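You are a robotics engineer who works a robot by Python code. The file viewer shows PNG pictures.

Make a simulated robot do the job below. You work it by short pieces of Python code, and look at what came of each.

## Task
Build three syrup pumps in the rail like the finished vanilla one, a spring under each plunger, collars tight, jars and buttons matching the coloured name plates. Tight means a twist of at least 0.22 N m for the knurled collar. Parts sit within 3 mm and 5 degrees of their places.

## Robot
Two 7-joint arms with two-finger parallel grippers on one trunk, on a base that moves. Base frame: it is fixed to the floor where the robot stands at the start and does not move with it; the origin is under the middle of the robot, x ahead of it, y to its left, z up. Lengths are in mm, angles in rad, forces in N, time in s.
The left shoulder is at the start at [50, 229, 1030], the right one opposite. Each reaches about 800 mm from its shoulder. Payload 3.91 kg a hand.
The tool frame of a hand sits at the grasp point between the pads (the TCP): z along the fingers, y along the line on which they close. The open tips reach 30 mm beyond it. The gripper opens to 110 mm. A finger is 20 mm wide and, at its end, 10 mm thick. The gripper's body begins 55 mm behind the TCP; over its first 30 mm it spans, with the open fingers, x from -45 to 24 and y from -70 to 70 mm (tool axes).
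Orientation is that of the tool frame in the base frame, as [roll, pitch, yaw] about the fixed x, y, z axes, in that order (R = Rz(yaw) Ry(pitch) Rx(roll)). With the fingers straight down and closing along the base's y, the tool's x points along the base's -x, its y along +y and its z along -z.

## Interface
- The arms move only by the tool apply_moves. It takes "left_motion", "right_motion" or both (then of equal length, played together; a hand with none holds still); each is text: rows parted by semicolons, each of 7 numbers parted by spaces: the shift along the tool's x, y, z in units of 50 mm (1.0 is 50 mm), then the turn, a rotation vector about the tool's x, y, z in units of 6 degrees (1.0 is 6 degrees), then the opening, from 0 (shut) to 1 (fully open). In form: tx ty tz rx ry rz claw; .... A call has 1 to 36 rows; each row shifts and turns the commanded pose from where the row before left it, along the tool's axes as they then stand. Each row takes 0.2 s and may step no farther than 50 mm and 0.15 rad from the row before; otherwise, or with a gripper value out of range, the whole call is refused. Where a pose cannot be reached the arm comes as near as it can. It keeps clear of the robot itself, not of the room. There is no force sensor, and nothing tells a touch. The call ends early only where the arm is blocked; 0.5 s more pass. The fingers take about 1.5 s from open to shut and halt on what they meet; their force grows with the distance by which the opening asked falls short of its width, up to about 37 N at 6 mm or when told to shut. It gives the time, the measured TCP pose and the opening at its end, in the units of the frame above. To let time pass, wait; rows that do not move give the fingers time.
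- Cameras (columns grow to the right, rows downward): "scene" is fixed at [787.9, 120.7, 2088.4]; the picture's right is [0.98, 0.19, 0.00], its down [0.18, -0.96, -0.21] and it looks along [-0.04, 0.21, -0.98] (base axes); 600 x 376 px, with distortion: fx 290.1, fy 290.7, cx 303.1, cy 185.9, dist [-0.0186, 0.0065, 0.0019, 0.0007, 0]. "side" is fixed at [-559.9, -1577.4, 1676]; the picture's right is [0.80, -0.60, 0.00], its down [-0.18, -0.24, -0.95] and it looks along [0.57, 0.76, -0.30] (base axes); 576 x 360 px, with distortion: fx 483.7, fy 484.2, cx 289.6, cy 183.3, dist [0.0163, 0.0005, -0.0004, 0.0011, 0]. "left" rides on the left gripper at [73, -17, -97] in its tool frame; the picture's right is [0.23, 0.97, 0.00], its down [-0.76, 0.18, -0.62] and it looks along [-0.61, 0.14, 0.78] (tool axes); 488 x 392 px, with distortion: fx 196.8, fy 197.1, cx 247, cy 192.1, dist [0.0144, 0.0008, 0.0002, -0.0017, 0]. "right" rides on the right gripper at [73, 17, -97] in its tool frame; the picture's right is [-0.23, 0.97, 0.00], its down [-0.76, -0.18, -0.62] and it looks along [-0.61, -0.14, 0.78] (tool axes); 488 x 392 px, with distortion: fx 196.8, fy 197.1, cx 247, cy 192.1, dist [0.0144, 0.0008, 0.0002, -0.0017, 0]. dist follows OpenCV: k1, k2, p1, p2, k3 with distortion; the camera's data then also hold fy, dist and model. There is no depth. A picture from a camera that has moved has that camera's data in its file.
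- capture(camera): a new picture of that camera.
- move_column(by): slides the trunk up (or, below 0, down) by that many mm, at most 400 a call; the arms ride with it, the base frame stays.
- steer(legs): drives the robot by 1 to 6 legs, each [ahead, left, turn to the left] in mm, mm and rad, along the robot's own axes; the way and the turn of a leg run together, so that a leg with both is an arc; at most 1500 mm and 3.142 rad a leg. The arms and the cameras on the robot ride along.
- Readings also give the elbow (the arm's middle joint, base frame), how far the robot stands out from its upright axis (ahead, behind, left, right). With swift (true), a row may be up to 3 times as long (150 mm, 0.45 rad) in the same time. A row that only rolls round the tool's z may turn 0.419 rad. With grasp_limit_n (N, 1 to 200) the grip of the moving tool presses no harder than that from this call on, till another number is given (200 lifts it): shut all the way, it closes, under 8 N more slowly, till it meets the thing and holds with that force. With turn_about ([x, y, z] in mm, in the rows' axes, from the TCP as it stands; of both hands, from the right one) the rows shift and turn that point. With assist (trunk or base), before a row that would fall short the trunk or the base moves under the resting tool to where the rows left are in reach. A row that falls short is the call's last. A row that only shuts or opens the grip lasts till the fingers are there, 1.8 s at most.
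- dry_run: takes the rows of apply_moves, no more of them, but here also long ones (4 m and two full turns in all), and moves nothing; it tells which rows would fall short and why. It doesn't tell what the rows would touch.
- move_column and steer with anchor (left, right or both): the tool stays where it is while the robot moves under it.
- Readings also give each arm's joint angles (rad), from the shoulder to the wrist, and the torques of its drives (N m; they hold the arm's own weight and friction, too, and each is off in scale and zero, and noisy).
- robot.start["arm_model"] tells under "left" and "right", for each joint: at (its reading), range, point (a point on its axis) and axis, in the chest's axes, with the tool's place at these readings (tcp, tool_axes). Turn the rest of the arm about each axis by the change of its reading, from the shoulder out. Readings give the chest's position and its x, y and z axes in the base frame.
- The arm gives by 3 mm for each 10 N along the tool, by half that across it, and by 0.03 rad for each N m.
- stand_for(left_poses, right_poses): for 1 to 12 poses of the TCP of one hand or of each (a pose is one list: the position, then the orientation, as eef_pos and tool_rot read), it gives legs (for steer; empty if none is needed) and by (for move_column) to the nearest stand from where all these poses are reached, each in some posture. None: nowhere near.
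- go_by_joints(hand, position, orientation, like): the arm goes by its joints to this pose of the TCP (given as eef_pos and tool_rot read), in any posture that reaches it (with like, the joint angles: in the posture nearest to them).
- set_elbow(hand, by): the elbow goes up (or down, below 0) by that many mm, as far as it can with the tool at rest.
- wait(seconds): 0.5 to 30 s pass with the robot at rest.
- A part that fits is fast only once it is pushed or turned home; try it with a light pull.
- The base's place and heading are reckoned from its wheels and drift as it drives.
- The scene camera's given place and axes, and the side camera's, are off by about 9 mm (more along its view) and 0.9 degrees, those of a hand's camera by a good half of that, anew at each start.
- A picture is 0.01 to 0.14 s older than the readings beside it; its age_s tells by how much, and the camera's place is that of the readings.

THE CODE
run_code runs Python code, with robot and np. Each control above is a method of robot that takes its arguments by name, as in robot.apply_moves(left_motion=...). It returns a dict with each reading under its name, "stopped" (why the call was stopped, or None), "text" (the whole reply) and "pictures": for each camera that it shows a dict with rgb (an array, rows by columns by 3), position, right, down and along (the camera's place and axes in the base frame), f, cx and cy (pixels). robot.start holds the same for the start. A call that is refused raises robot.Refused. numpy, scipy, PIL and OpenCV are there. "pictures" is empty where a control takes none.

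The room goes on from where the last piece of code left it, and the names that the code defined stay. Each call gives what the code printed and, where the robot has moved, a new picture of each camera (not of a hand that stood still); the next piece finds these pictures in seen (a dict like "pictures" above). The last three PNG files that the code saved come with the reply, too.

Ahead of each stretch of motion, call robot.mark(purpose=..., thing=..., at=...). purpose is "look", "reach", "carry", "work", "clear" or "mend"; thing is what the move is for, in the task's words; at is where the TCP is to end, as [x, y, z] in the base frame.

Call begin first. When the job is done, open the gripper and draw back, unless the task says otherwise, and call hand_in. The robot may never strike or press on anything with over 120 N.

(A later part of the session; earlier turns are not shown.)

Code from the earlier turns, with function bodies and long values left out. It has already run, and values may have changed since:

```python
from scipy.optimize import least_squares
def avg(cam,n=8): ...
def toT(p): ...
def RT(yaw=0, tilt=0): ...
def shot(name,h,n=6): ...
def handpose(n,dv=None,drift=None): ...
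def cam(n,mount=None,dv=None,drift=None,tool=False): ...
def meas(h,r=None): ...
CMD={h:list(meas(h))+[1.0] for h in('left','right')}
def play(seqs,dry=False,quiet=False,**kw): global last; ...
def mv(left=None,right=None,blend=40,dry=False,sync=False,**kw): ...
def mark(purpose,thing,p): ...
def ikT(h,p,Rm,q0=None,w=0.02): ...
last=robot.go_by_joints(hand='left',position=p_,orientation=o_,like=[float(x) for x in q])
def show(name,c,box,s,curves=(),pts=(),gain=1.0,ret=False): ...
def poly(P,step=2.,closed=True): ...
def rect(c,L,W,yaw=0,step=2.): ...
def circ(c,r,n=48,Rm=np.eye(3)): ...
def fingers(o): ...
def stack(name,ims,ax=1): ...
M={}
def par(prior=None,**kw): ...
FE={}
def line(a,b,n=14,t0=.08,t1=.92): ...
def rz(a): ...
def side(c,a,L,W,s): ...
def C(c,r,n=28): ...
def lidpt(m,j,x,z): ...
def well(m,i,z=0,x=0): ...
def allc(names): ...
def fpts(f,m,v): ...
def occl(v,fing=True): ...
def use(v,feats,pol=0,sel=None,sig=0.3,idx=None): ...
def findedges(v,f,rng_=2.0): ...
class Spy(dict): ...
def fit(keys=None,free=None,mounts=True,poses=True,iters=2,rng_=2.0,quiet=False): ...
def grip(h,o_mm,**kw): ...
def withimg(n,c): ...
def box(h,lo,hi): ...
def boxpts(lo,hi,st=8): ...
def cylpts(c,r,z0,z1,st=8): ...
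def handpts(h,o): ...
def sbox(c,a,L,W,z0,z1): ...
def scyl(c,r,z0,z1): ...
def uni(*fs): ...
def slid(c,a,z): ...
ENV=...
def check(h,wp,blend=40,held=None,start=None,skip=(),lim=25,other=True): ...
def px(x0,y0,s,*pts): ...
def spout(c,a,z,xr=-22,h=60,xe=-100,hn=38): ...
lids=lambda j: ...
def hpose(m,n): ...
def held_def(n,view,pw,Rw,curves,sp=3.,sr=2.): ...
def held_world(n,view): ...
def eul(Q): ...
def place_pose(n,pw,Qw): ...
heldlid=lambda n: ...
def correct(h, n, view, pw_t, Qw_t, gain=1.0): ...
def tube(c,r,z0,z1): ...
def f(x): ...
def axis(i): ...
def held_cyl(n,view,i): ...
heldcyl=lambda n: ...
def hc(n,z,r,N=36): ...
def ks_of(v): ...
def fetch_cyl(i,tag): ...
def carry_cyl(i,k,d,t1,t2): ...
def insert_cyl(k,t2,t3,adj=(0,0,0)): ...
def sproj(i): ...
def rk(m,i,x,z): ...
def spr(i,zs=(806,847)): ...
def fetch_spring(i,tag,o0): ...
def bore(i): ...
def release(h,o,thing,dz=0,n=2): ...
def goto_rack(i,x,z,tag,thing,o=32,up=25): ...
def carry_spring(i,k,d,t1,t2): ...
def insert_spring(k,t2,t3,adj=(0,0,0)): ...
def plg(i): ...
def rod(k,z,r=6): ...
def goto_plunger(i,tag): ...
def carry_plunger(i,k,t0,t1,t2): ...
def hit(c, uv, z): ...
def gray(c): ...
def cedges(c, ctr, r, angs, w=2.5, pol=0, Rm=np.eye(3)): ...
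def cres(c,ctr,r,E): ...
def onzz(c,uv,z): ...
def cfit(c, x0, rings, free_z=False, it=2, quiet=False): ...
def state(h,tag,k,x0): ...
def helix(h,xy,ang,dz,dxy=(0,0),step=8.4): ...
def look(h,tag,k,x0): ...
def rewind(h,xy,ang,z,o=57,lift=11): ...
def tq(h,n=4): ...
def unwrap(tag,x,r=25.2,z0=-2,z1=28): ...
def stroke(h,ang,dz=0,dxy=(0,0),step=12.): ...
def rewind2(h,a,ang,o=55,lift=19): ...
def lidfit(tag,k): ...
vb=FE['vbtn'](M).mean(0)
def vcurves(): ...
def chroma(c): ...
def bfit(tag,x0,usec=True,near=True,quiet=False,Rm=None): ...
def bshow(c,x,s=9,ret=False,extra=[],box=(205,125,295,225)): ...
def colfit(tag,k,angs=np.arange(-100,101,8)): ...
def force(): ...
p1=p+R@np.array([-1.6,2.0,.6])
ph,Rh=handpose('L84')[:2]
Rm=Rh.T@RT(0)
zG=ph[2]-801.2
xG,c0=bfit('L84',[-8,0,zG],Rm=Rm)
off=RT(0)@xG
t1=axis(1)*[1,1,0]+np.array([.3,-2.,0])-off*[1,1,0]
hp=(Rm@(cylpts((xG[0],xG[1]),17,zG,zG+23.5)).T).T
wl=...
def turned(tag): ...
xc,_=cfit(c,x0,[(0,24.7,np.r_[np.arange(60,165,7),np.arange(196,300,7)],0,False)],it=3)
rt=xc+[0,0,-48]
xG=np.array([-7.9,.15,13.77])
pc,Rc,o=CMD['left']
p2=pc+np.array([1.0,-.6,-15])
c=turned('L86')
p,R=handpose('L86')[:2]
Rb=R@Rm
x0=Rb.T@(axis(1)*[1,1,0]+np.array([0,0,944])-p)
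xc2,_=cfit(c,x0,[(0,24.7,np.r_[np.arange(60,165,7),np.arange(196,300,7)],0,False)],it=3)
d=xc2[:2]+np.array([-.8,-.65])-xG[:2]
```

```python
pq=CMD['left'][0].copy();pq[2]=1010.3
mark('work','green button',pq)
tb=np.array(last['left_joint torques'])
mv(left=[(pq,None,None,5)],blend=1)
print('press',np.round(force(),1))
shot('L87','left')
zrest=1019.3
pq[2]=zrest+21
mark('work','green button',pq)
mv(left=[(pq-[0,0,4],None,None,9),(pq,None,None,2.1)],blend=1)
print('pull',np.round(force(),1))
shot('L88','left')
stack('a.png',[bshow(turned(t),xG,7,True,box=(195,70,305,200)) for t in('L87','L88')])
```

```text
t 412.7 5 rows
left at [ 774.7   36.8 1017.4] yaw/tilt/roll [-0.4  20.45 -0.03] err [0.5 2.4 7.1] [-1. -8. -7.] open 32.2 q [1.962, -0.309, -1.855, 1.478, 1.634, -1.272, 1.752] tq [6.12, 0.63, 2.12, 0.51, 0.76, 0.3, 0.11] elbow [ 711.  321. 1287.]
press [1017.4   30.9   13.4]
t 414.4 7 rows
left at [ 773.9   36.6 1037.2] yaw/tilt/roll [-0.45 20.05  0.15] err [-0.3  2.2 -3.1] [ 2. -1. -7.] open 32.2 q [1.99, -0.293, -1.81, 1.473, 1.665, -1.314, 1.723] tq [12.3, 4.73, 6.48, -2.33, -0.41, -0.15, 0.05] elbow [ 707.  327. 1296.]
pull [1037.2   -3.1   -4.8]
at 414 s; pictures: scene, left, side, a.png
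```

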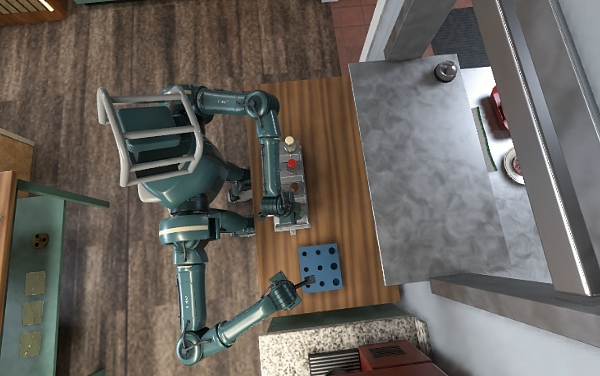

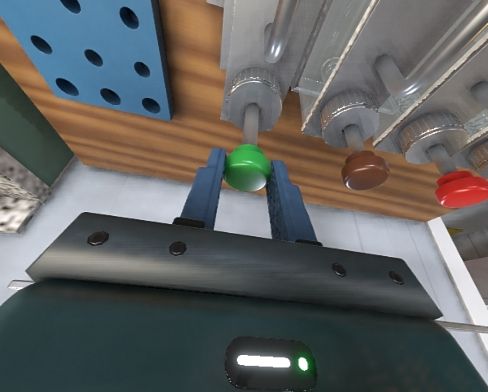

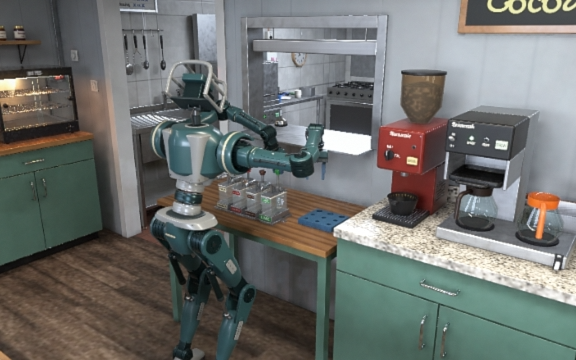

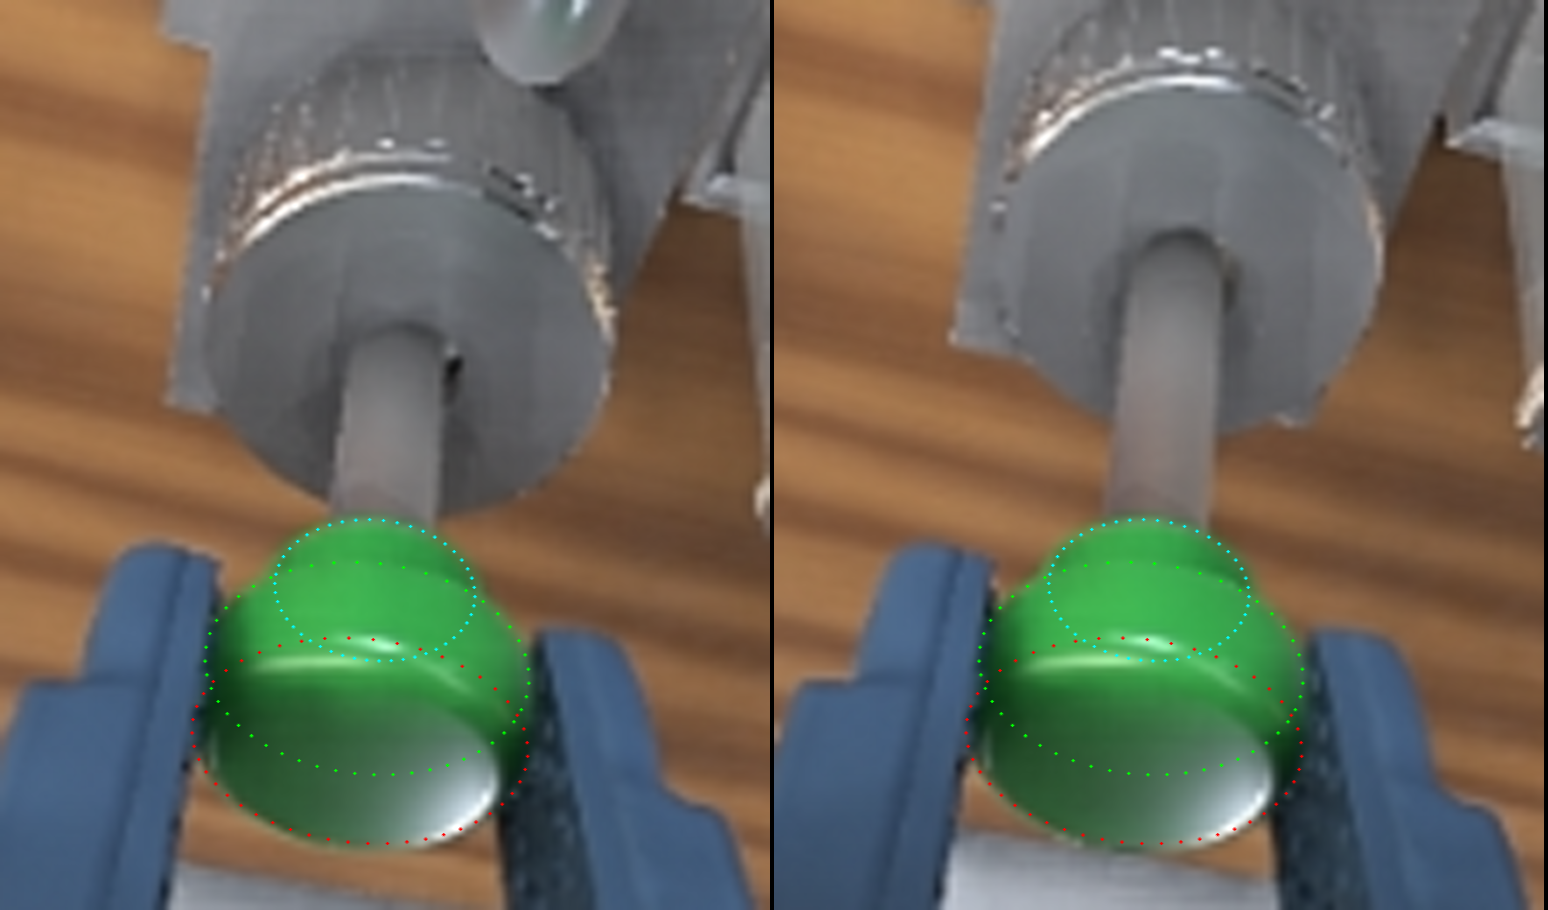

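```python
pq=CMD['left'][0].copy();pq[2]=zrest-1.5
mark('work','green button',pq)
mv(left=[(pq+[0,0,4],None,None,9),(pq,None,None,4)],blend=1)
print(np.round(force(),1))
release('left',50,'green button')
shot('L89','left')
ENV['b1']=scyl(axis(1),17,981,1005)
pe=np.array([715,200,1150.])
wl=[(pq+[-8,0,50],None,None,25),(pe,RT(0,15),80,45)]
check('left',wl,blend=22,lim=40)
mv(left=wl,blend=22,dry=True)
print(ikT('left',pe,RT(0,15),np.array(last['left_joint angles'])))
print(last['stands out'],toT(np.array(last['chest position'])))
```

```text
t 415.6 5 rows
left at [ 774.4   36.9 1018.2] yaw/tilt/roll [-0.45 20.05  0.15] err [0.1 2.5 0.4] [ 2. -1. -7.] open 32.2 q [1.955, -0.304, -1.843, 1.478, 1.63, -1.286, 1.747] tq [10.67, 3.22, 5.6, -2.17, -0.21, -0.08, 0.02] elbow [ 711.  323. 1284.]
[1018.2    8.6    0. ]
   ('fing', 'b1') 4.6 [ 774.   34. 1021.]
   ('fing', 'r1') 14.9 [ 774.   34. 1021.]
   ('fing', 'b2') 39.5 [ 774.   34. 1018.]
8 rows: every row is in reach
(array([ 2.19,  0.27, -1.59,  2.02,  1.92, -1.49,  1.72]), np.float64(0.016127239981893447), np.float64(0.002362165458314474), array([ 684.99,  499.03, 1358.03]))
[417.0, 295.0, 295.0, 599.0] [ 392.7  201.4 1181.2]
at 417 s; pictures: scene, left, side
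```

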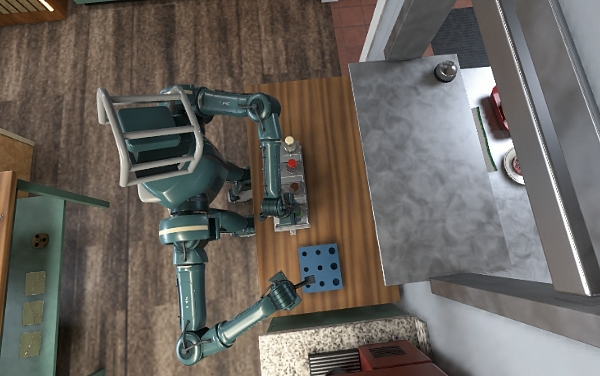

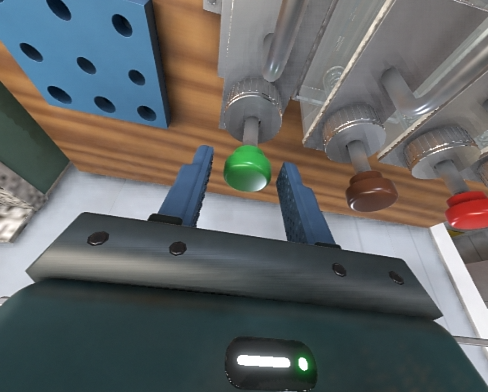

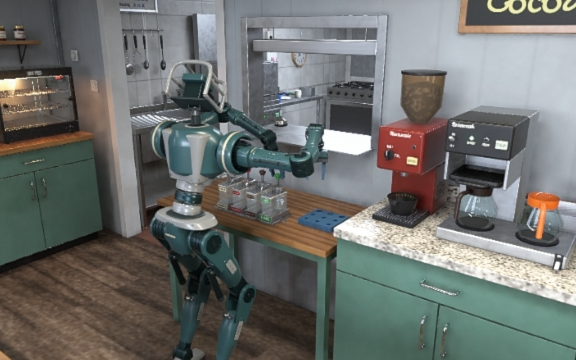

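```python
pe=np.array([730,210,1150.])
wl=[(pq+[-8,0,50],None,None,25),(pe,RT(0,15),80,45)]
mark('clear','green button',pe)
mv(left=wl,blend=22)
shot('L90','left')
cv=[]
for k in(1,2,3):
    a=axis(k)*[1,1,0];cv+=[circ(a+[0,0,944],25,24),circ(a+[0,0,1002.5],17,24)]
cv+=[circ(vb*[1,1,0]+[0,0,944],25,24),circ(vb*[1,1,0]+[0,0,1002.5],17,24)]
show('a.png',cam('L90'),(60,0,420,230),4,cv+allc(['k1F','k1L','k1R','k2F','k2L','k2R','k3F','k3L','k3R','vlF','vlL','vlR']))
show('b.png',cam('L90'),(60,0,420,230),4,[])
```

```text
t 419.1 8 rows
left at [ 729.7  211.9 1149.3] yaw/tilt/roll [-0.17 14.84 -0.03] err [-0.3  1.9 -0.7] [-1.  3. -3.] open 79.7 q [2.182, 0.316, -1.614, 2.014, 1.901, -1.485, 1.658] tq [9.41, 1.71, 5.2, -2.96, -0.28, -0.03, -0.01] elbow [ 685.  509. 1354.]
at 419 s; pictures: scene, left, side, a.png, b.png
```

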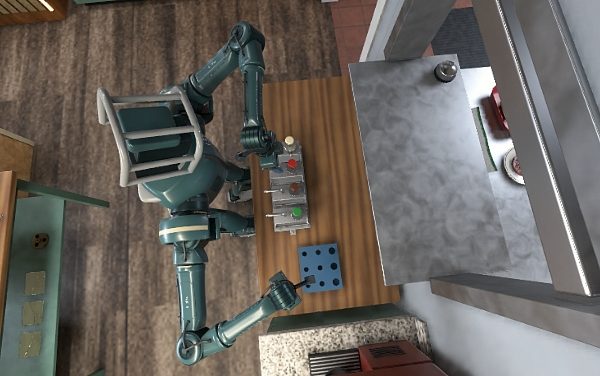

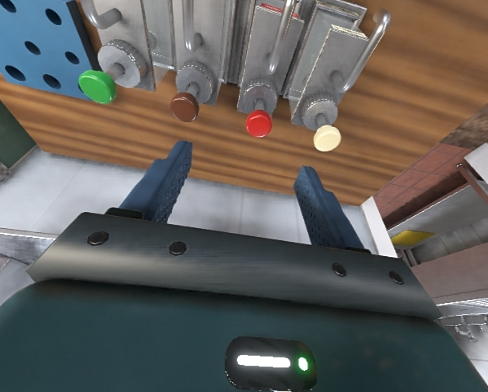

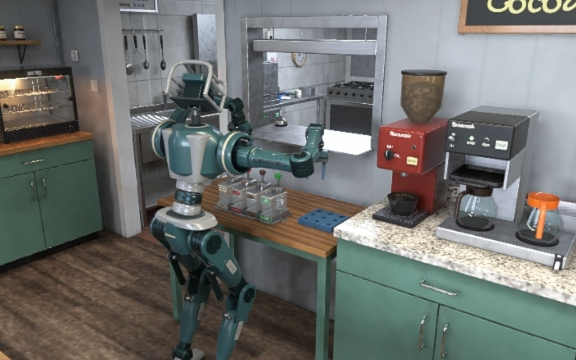

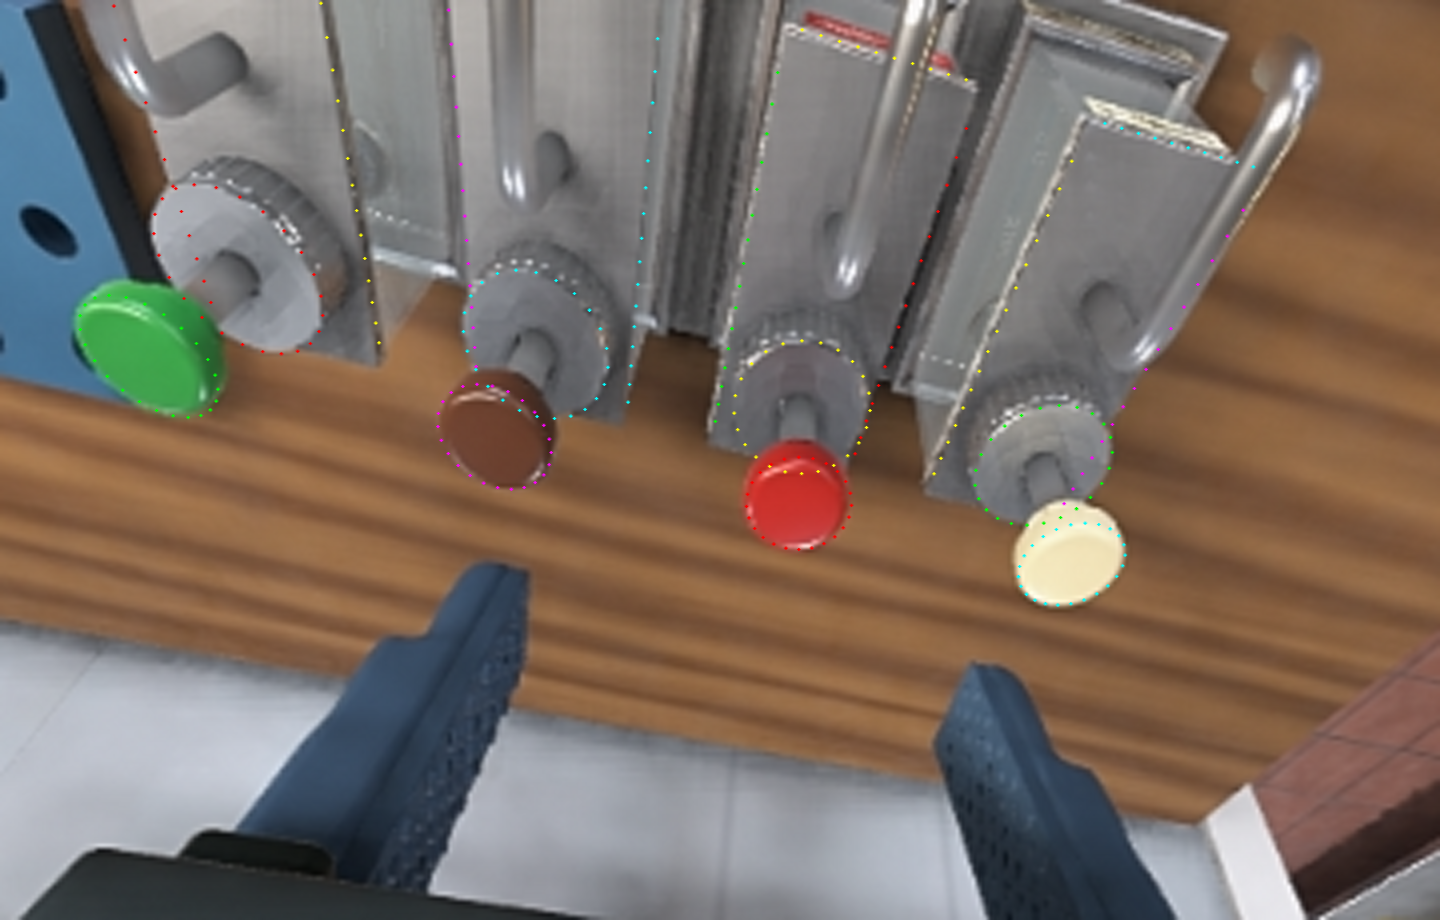

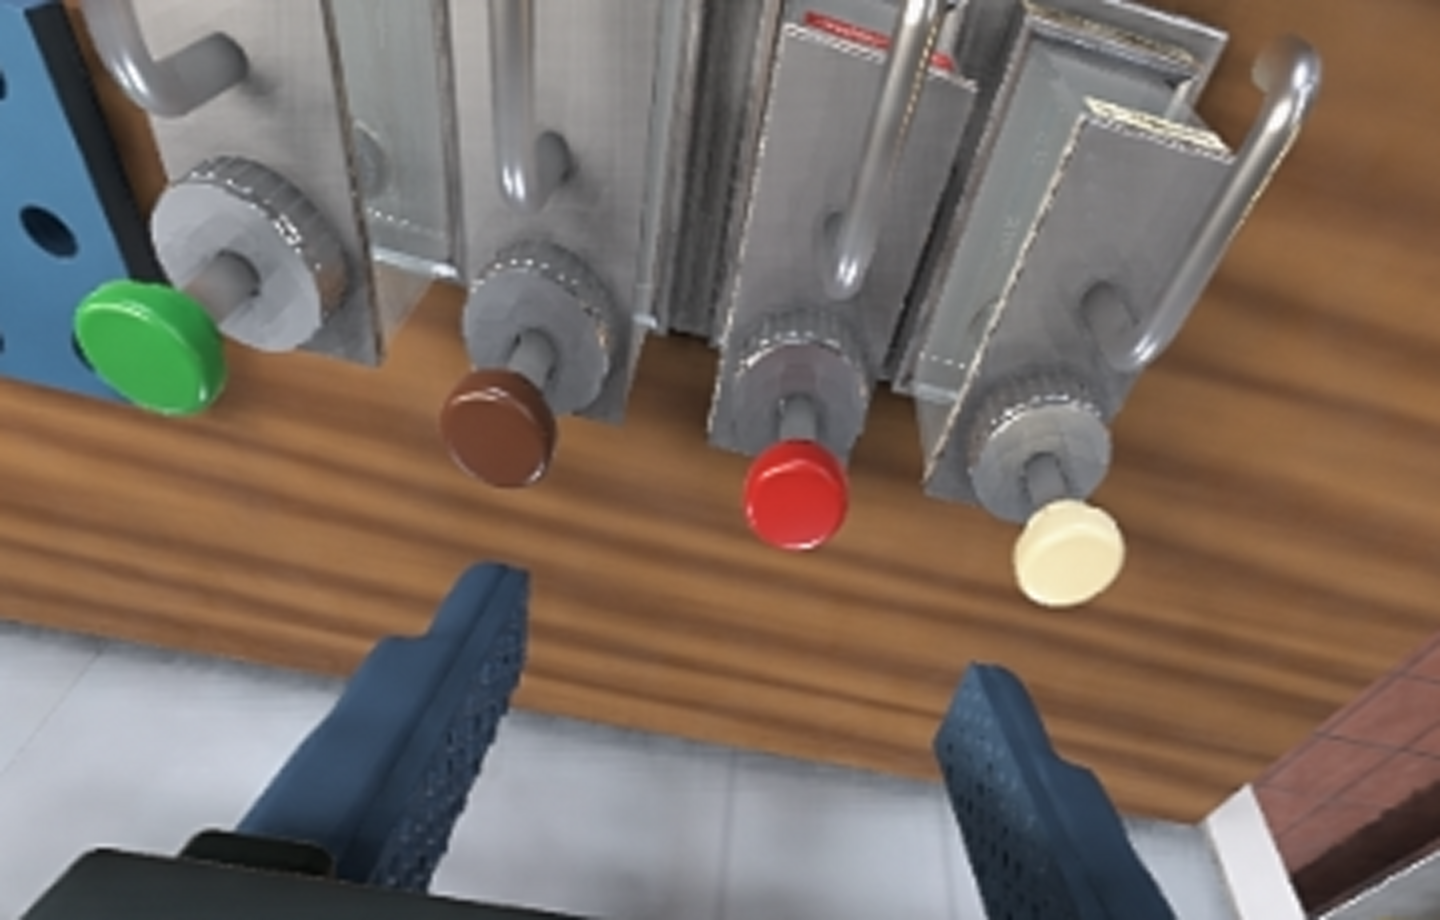

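```python
def multi(tags,x0,r,rings,usec=True):
    x=np.array(x0,float)
    for it in range(3):
        Es=[]
        for t in tags:
            c=cam(t);cc=chroma(c) if usec else c
            a0=np.degrees(np.arctan2(c['position'][1]-x[1],c['position'][0]-x[0]))
            for dz,an in rings:
                E=cedges(cc,x+[0,0,dz],r,a0+an,w=3 if it==0 else 1.6)
                if len(E): Es.append((c,dz,E))
        s=least_squares(lambda p:np.concatenate([cres(c,p+[0,0,dz],r,E) for c,dz,E in Es]),x,loss='soft_l1',f_scale=.2);x=s.x
    return x.round(1),np.sqrt(np.mean(s.fun**2)).round(2)
rg=[(-2,np.arange(100,261,8)),(-11.5,np.arange(-50,51,10))]
pit=(axis(1)-axis(3))/2
for n,tags,x0 in[('vanilla',['L90','L69','L70','L74','L75'],vb),('red',['L90','L78','L79','L82','L85'],axis(3)*[1,1,0]+[0,0,1004.5]),('brown',['L90','L82','L85','L89'],axis(2)*[1,1,0]+[0,0,1004.5]),('green',['L90','L89'],axis(1)*[1,1,0]+[0,0,1004.5])]:
    print(n,multi(tags,x0,17,rg))
print('well pitch/angle',M['WP'],M['W_a'],[FE['w%dF'%k](M).mean(0).round(1) for k in(1,2,3,4)])
c=withimg('D',avg('side'))
show('a.png',c,(205,160,305,235),14,[])
```

```text
vanilla (array([ 780. ,  326.4, 1005. ]), np.float64(0.6))
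red (array([ 780.2,  230.6, 1004.4]), np.float64(0.78))
brown (array([ 781. ,  135.4, 1004.7]), np.float64(0.92))
green (array([ 778.8,   37.9, 1006.8]), np.float64(0.64))
well pitch/angle 96.23268967780024 0.2649976797702814 [array([681.1,  37.1, 817.5]), array([680.6, 133.4, 817.5]), array([680.2, 229.6, 817.5]), array([679.8, 325.8, 817.5])]
at 419 s; pictures: a.png
```

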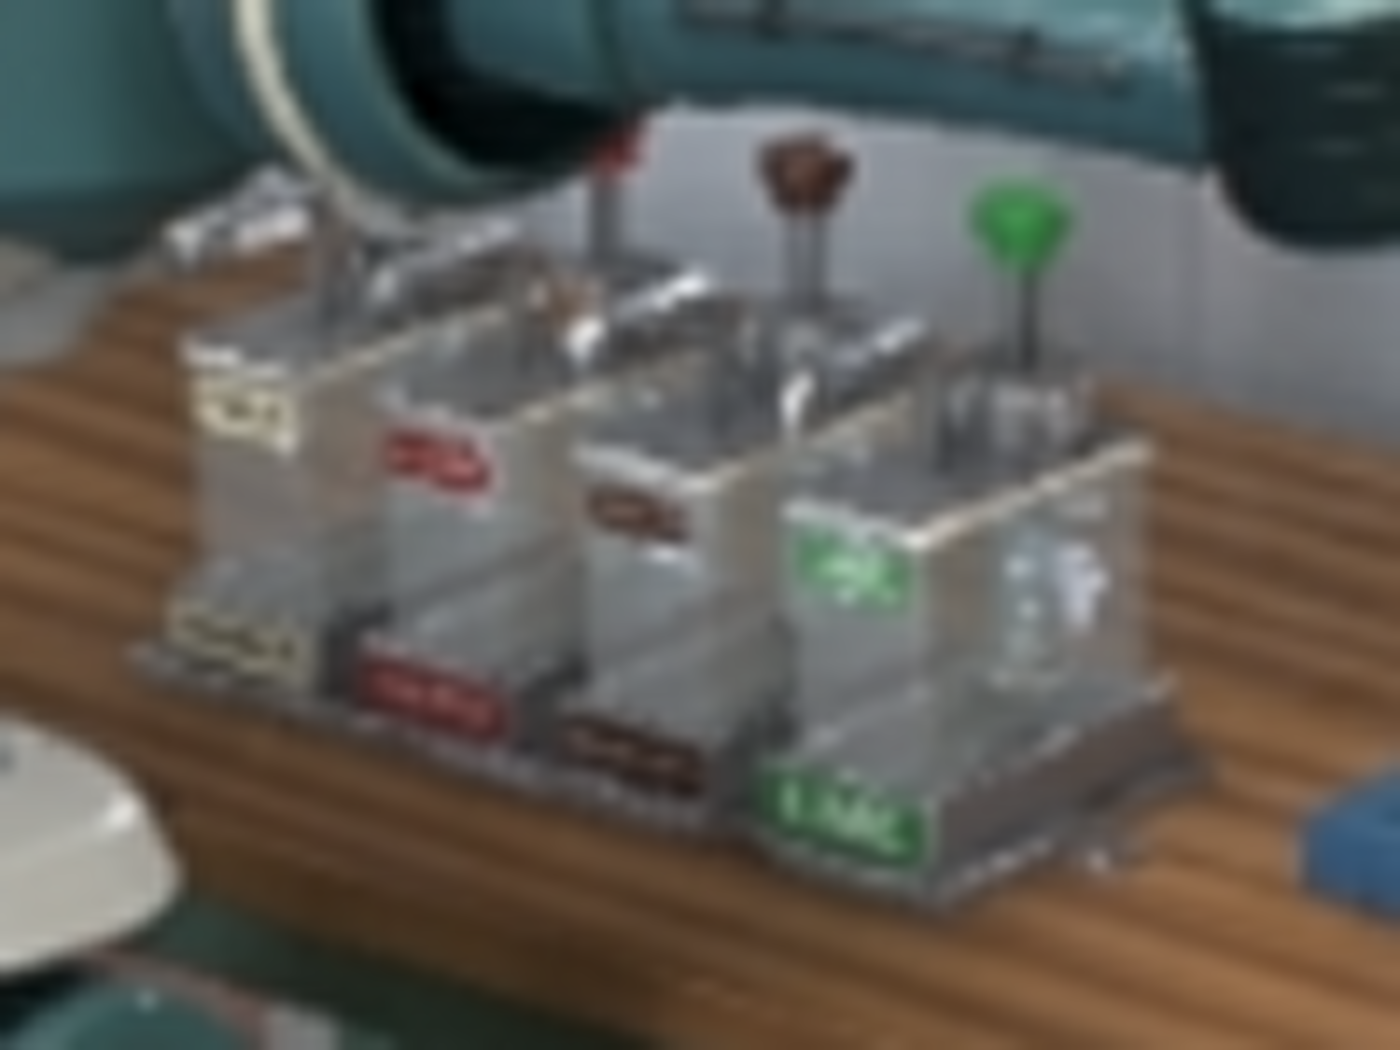

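```python
for t in('L89','L90'):
    for n,k in(('green',1),('brown',2),('red',3)):
        c=cam(t);cc=chroma(c);x0=axis(k)*[1,1,0]+np.array([0,0,1004.7])
        a0=np.degrees(np.arctan2(c['position'][1]-x0[1],c['position'][0]-x0[0]))
        try:
            x,_=cfit(cc,x0,[(-2,17,a0+np.arange(100,261,8),0,False),(-11.5,17,a0+np.arange(-50,51,10),0,False)],it=3,quiet=True);print(t,n,x.round(1))
        except Exception as e: print(t,n,'-')
cs=withimg('S',avg('scene'));cd=withimg('D',avg('side'))
cv=[circ(np.array([780+.44*(4-k),326.4-96.2*(4-k),1002.7]),17,16) for k in(1,2,3,4)]
cv2_=cv+[circ(np.array([780+.44*(4-k),326.4-96.2*(4-k),981.5]),11,12) for k in(1,2)]
stack('a.png',[show(0,cs,(275,130,315,225),9,cv,ret=True),show(0,cd,(250,162,290,192),24,cv2_,ret=True)])
```

```text
L89 green [ 781.9   38.  1004.7]
L89 brown [ 781.2  135.7 1004.7]
L89 red [ 781.1  230.3 1004.7]
L90 green [ 780.6   36.1 1004.7]
L90 brown [ 780.2  135.2 1004.7]
L90 red [ 779.7  229.4 1004.7]
at 419 s; pictures: a.png
```

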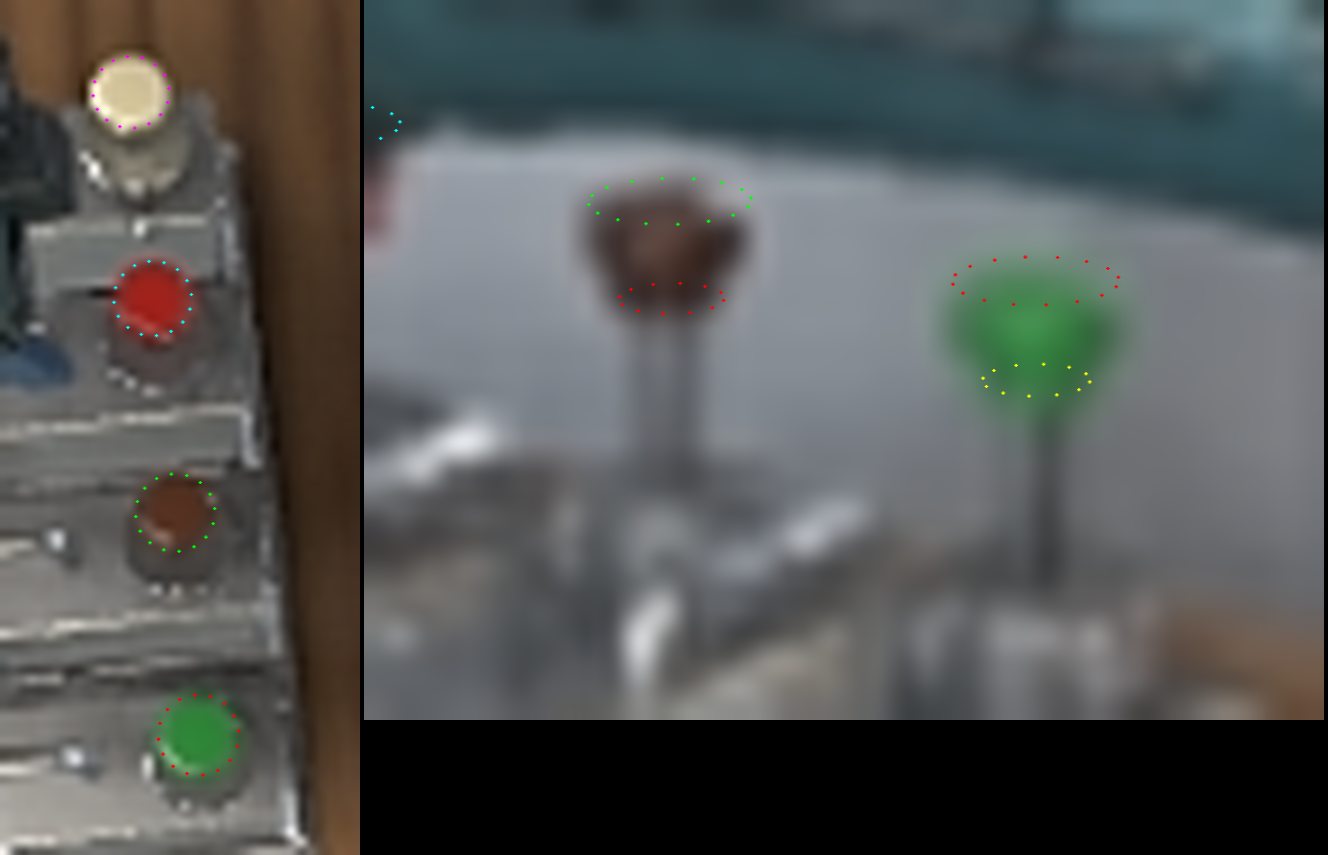

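Request:
hand_in()

```text
Handed in.
```

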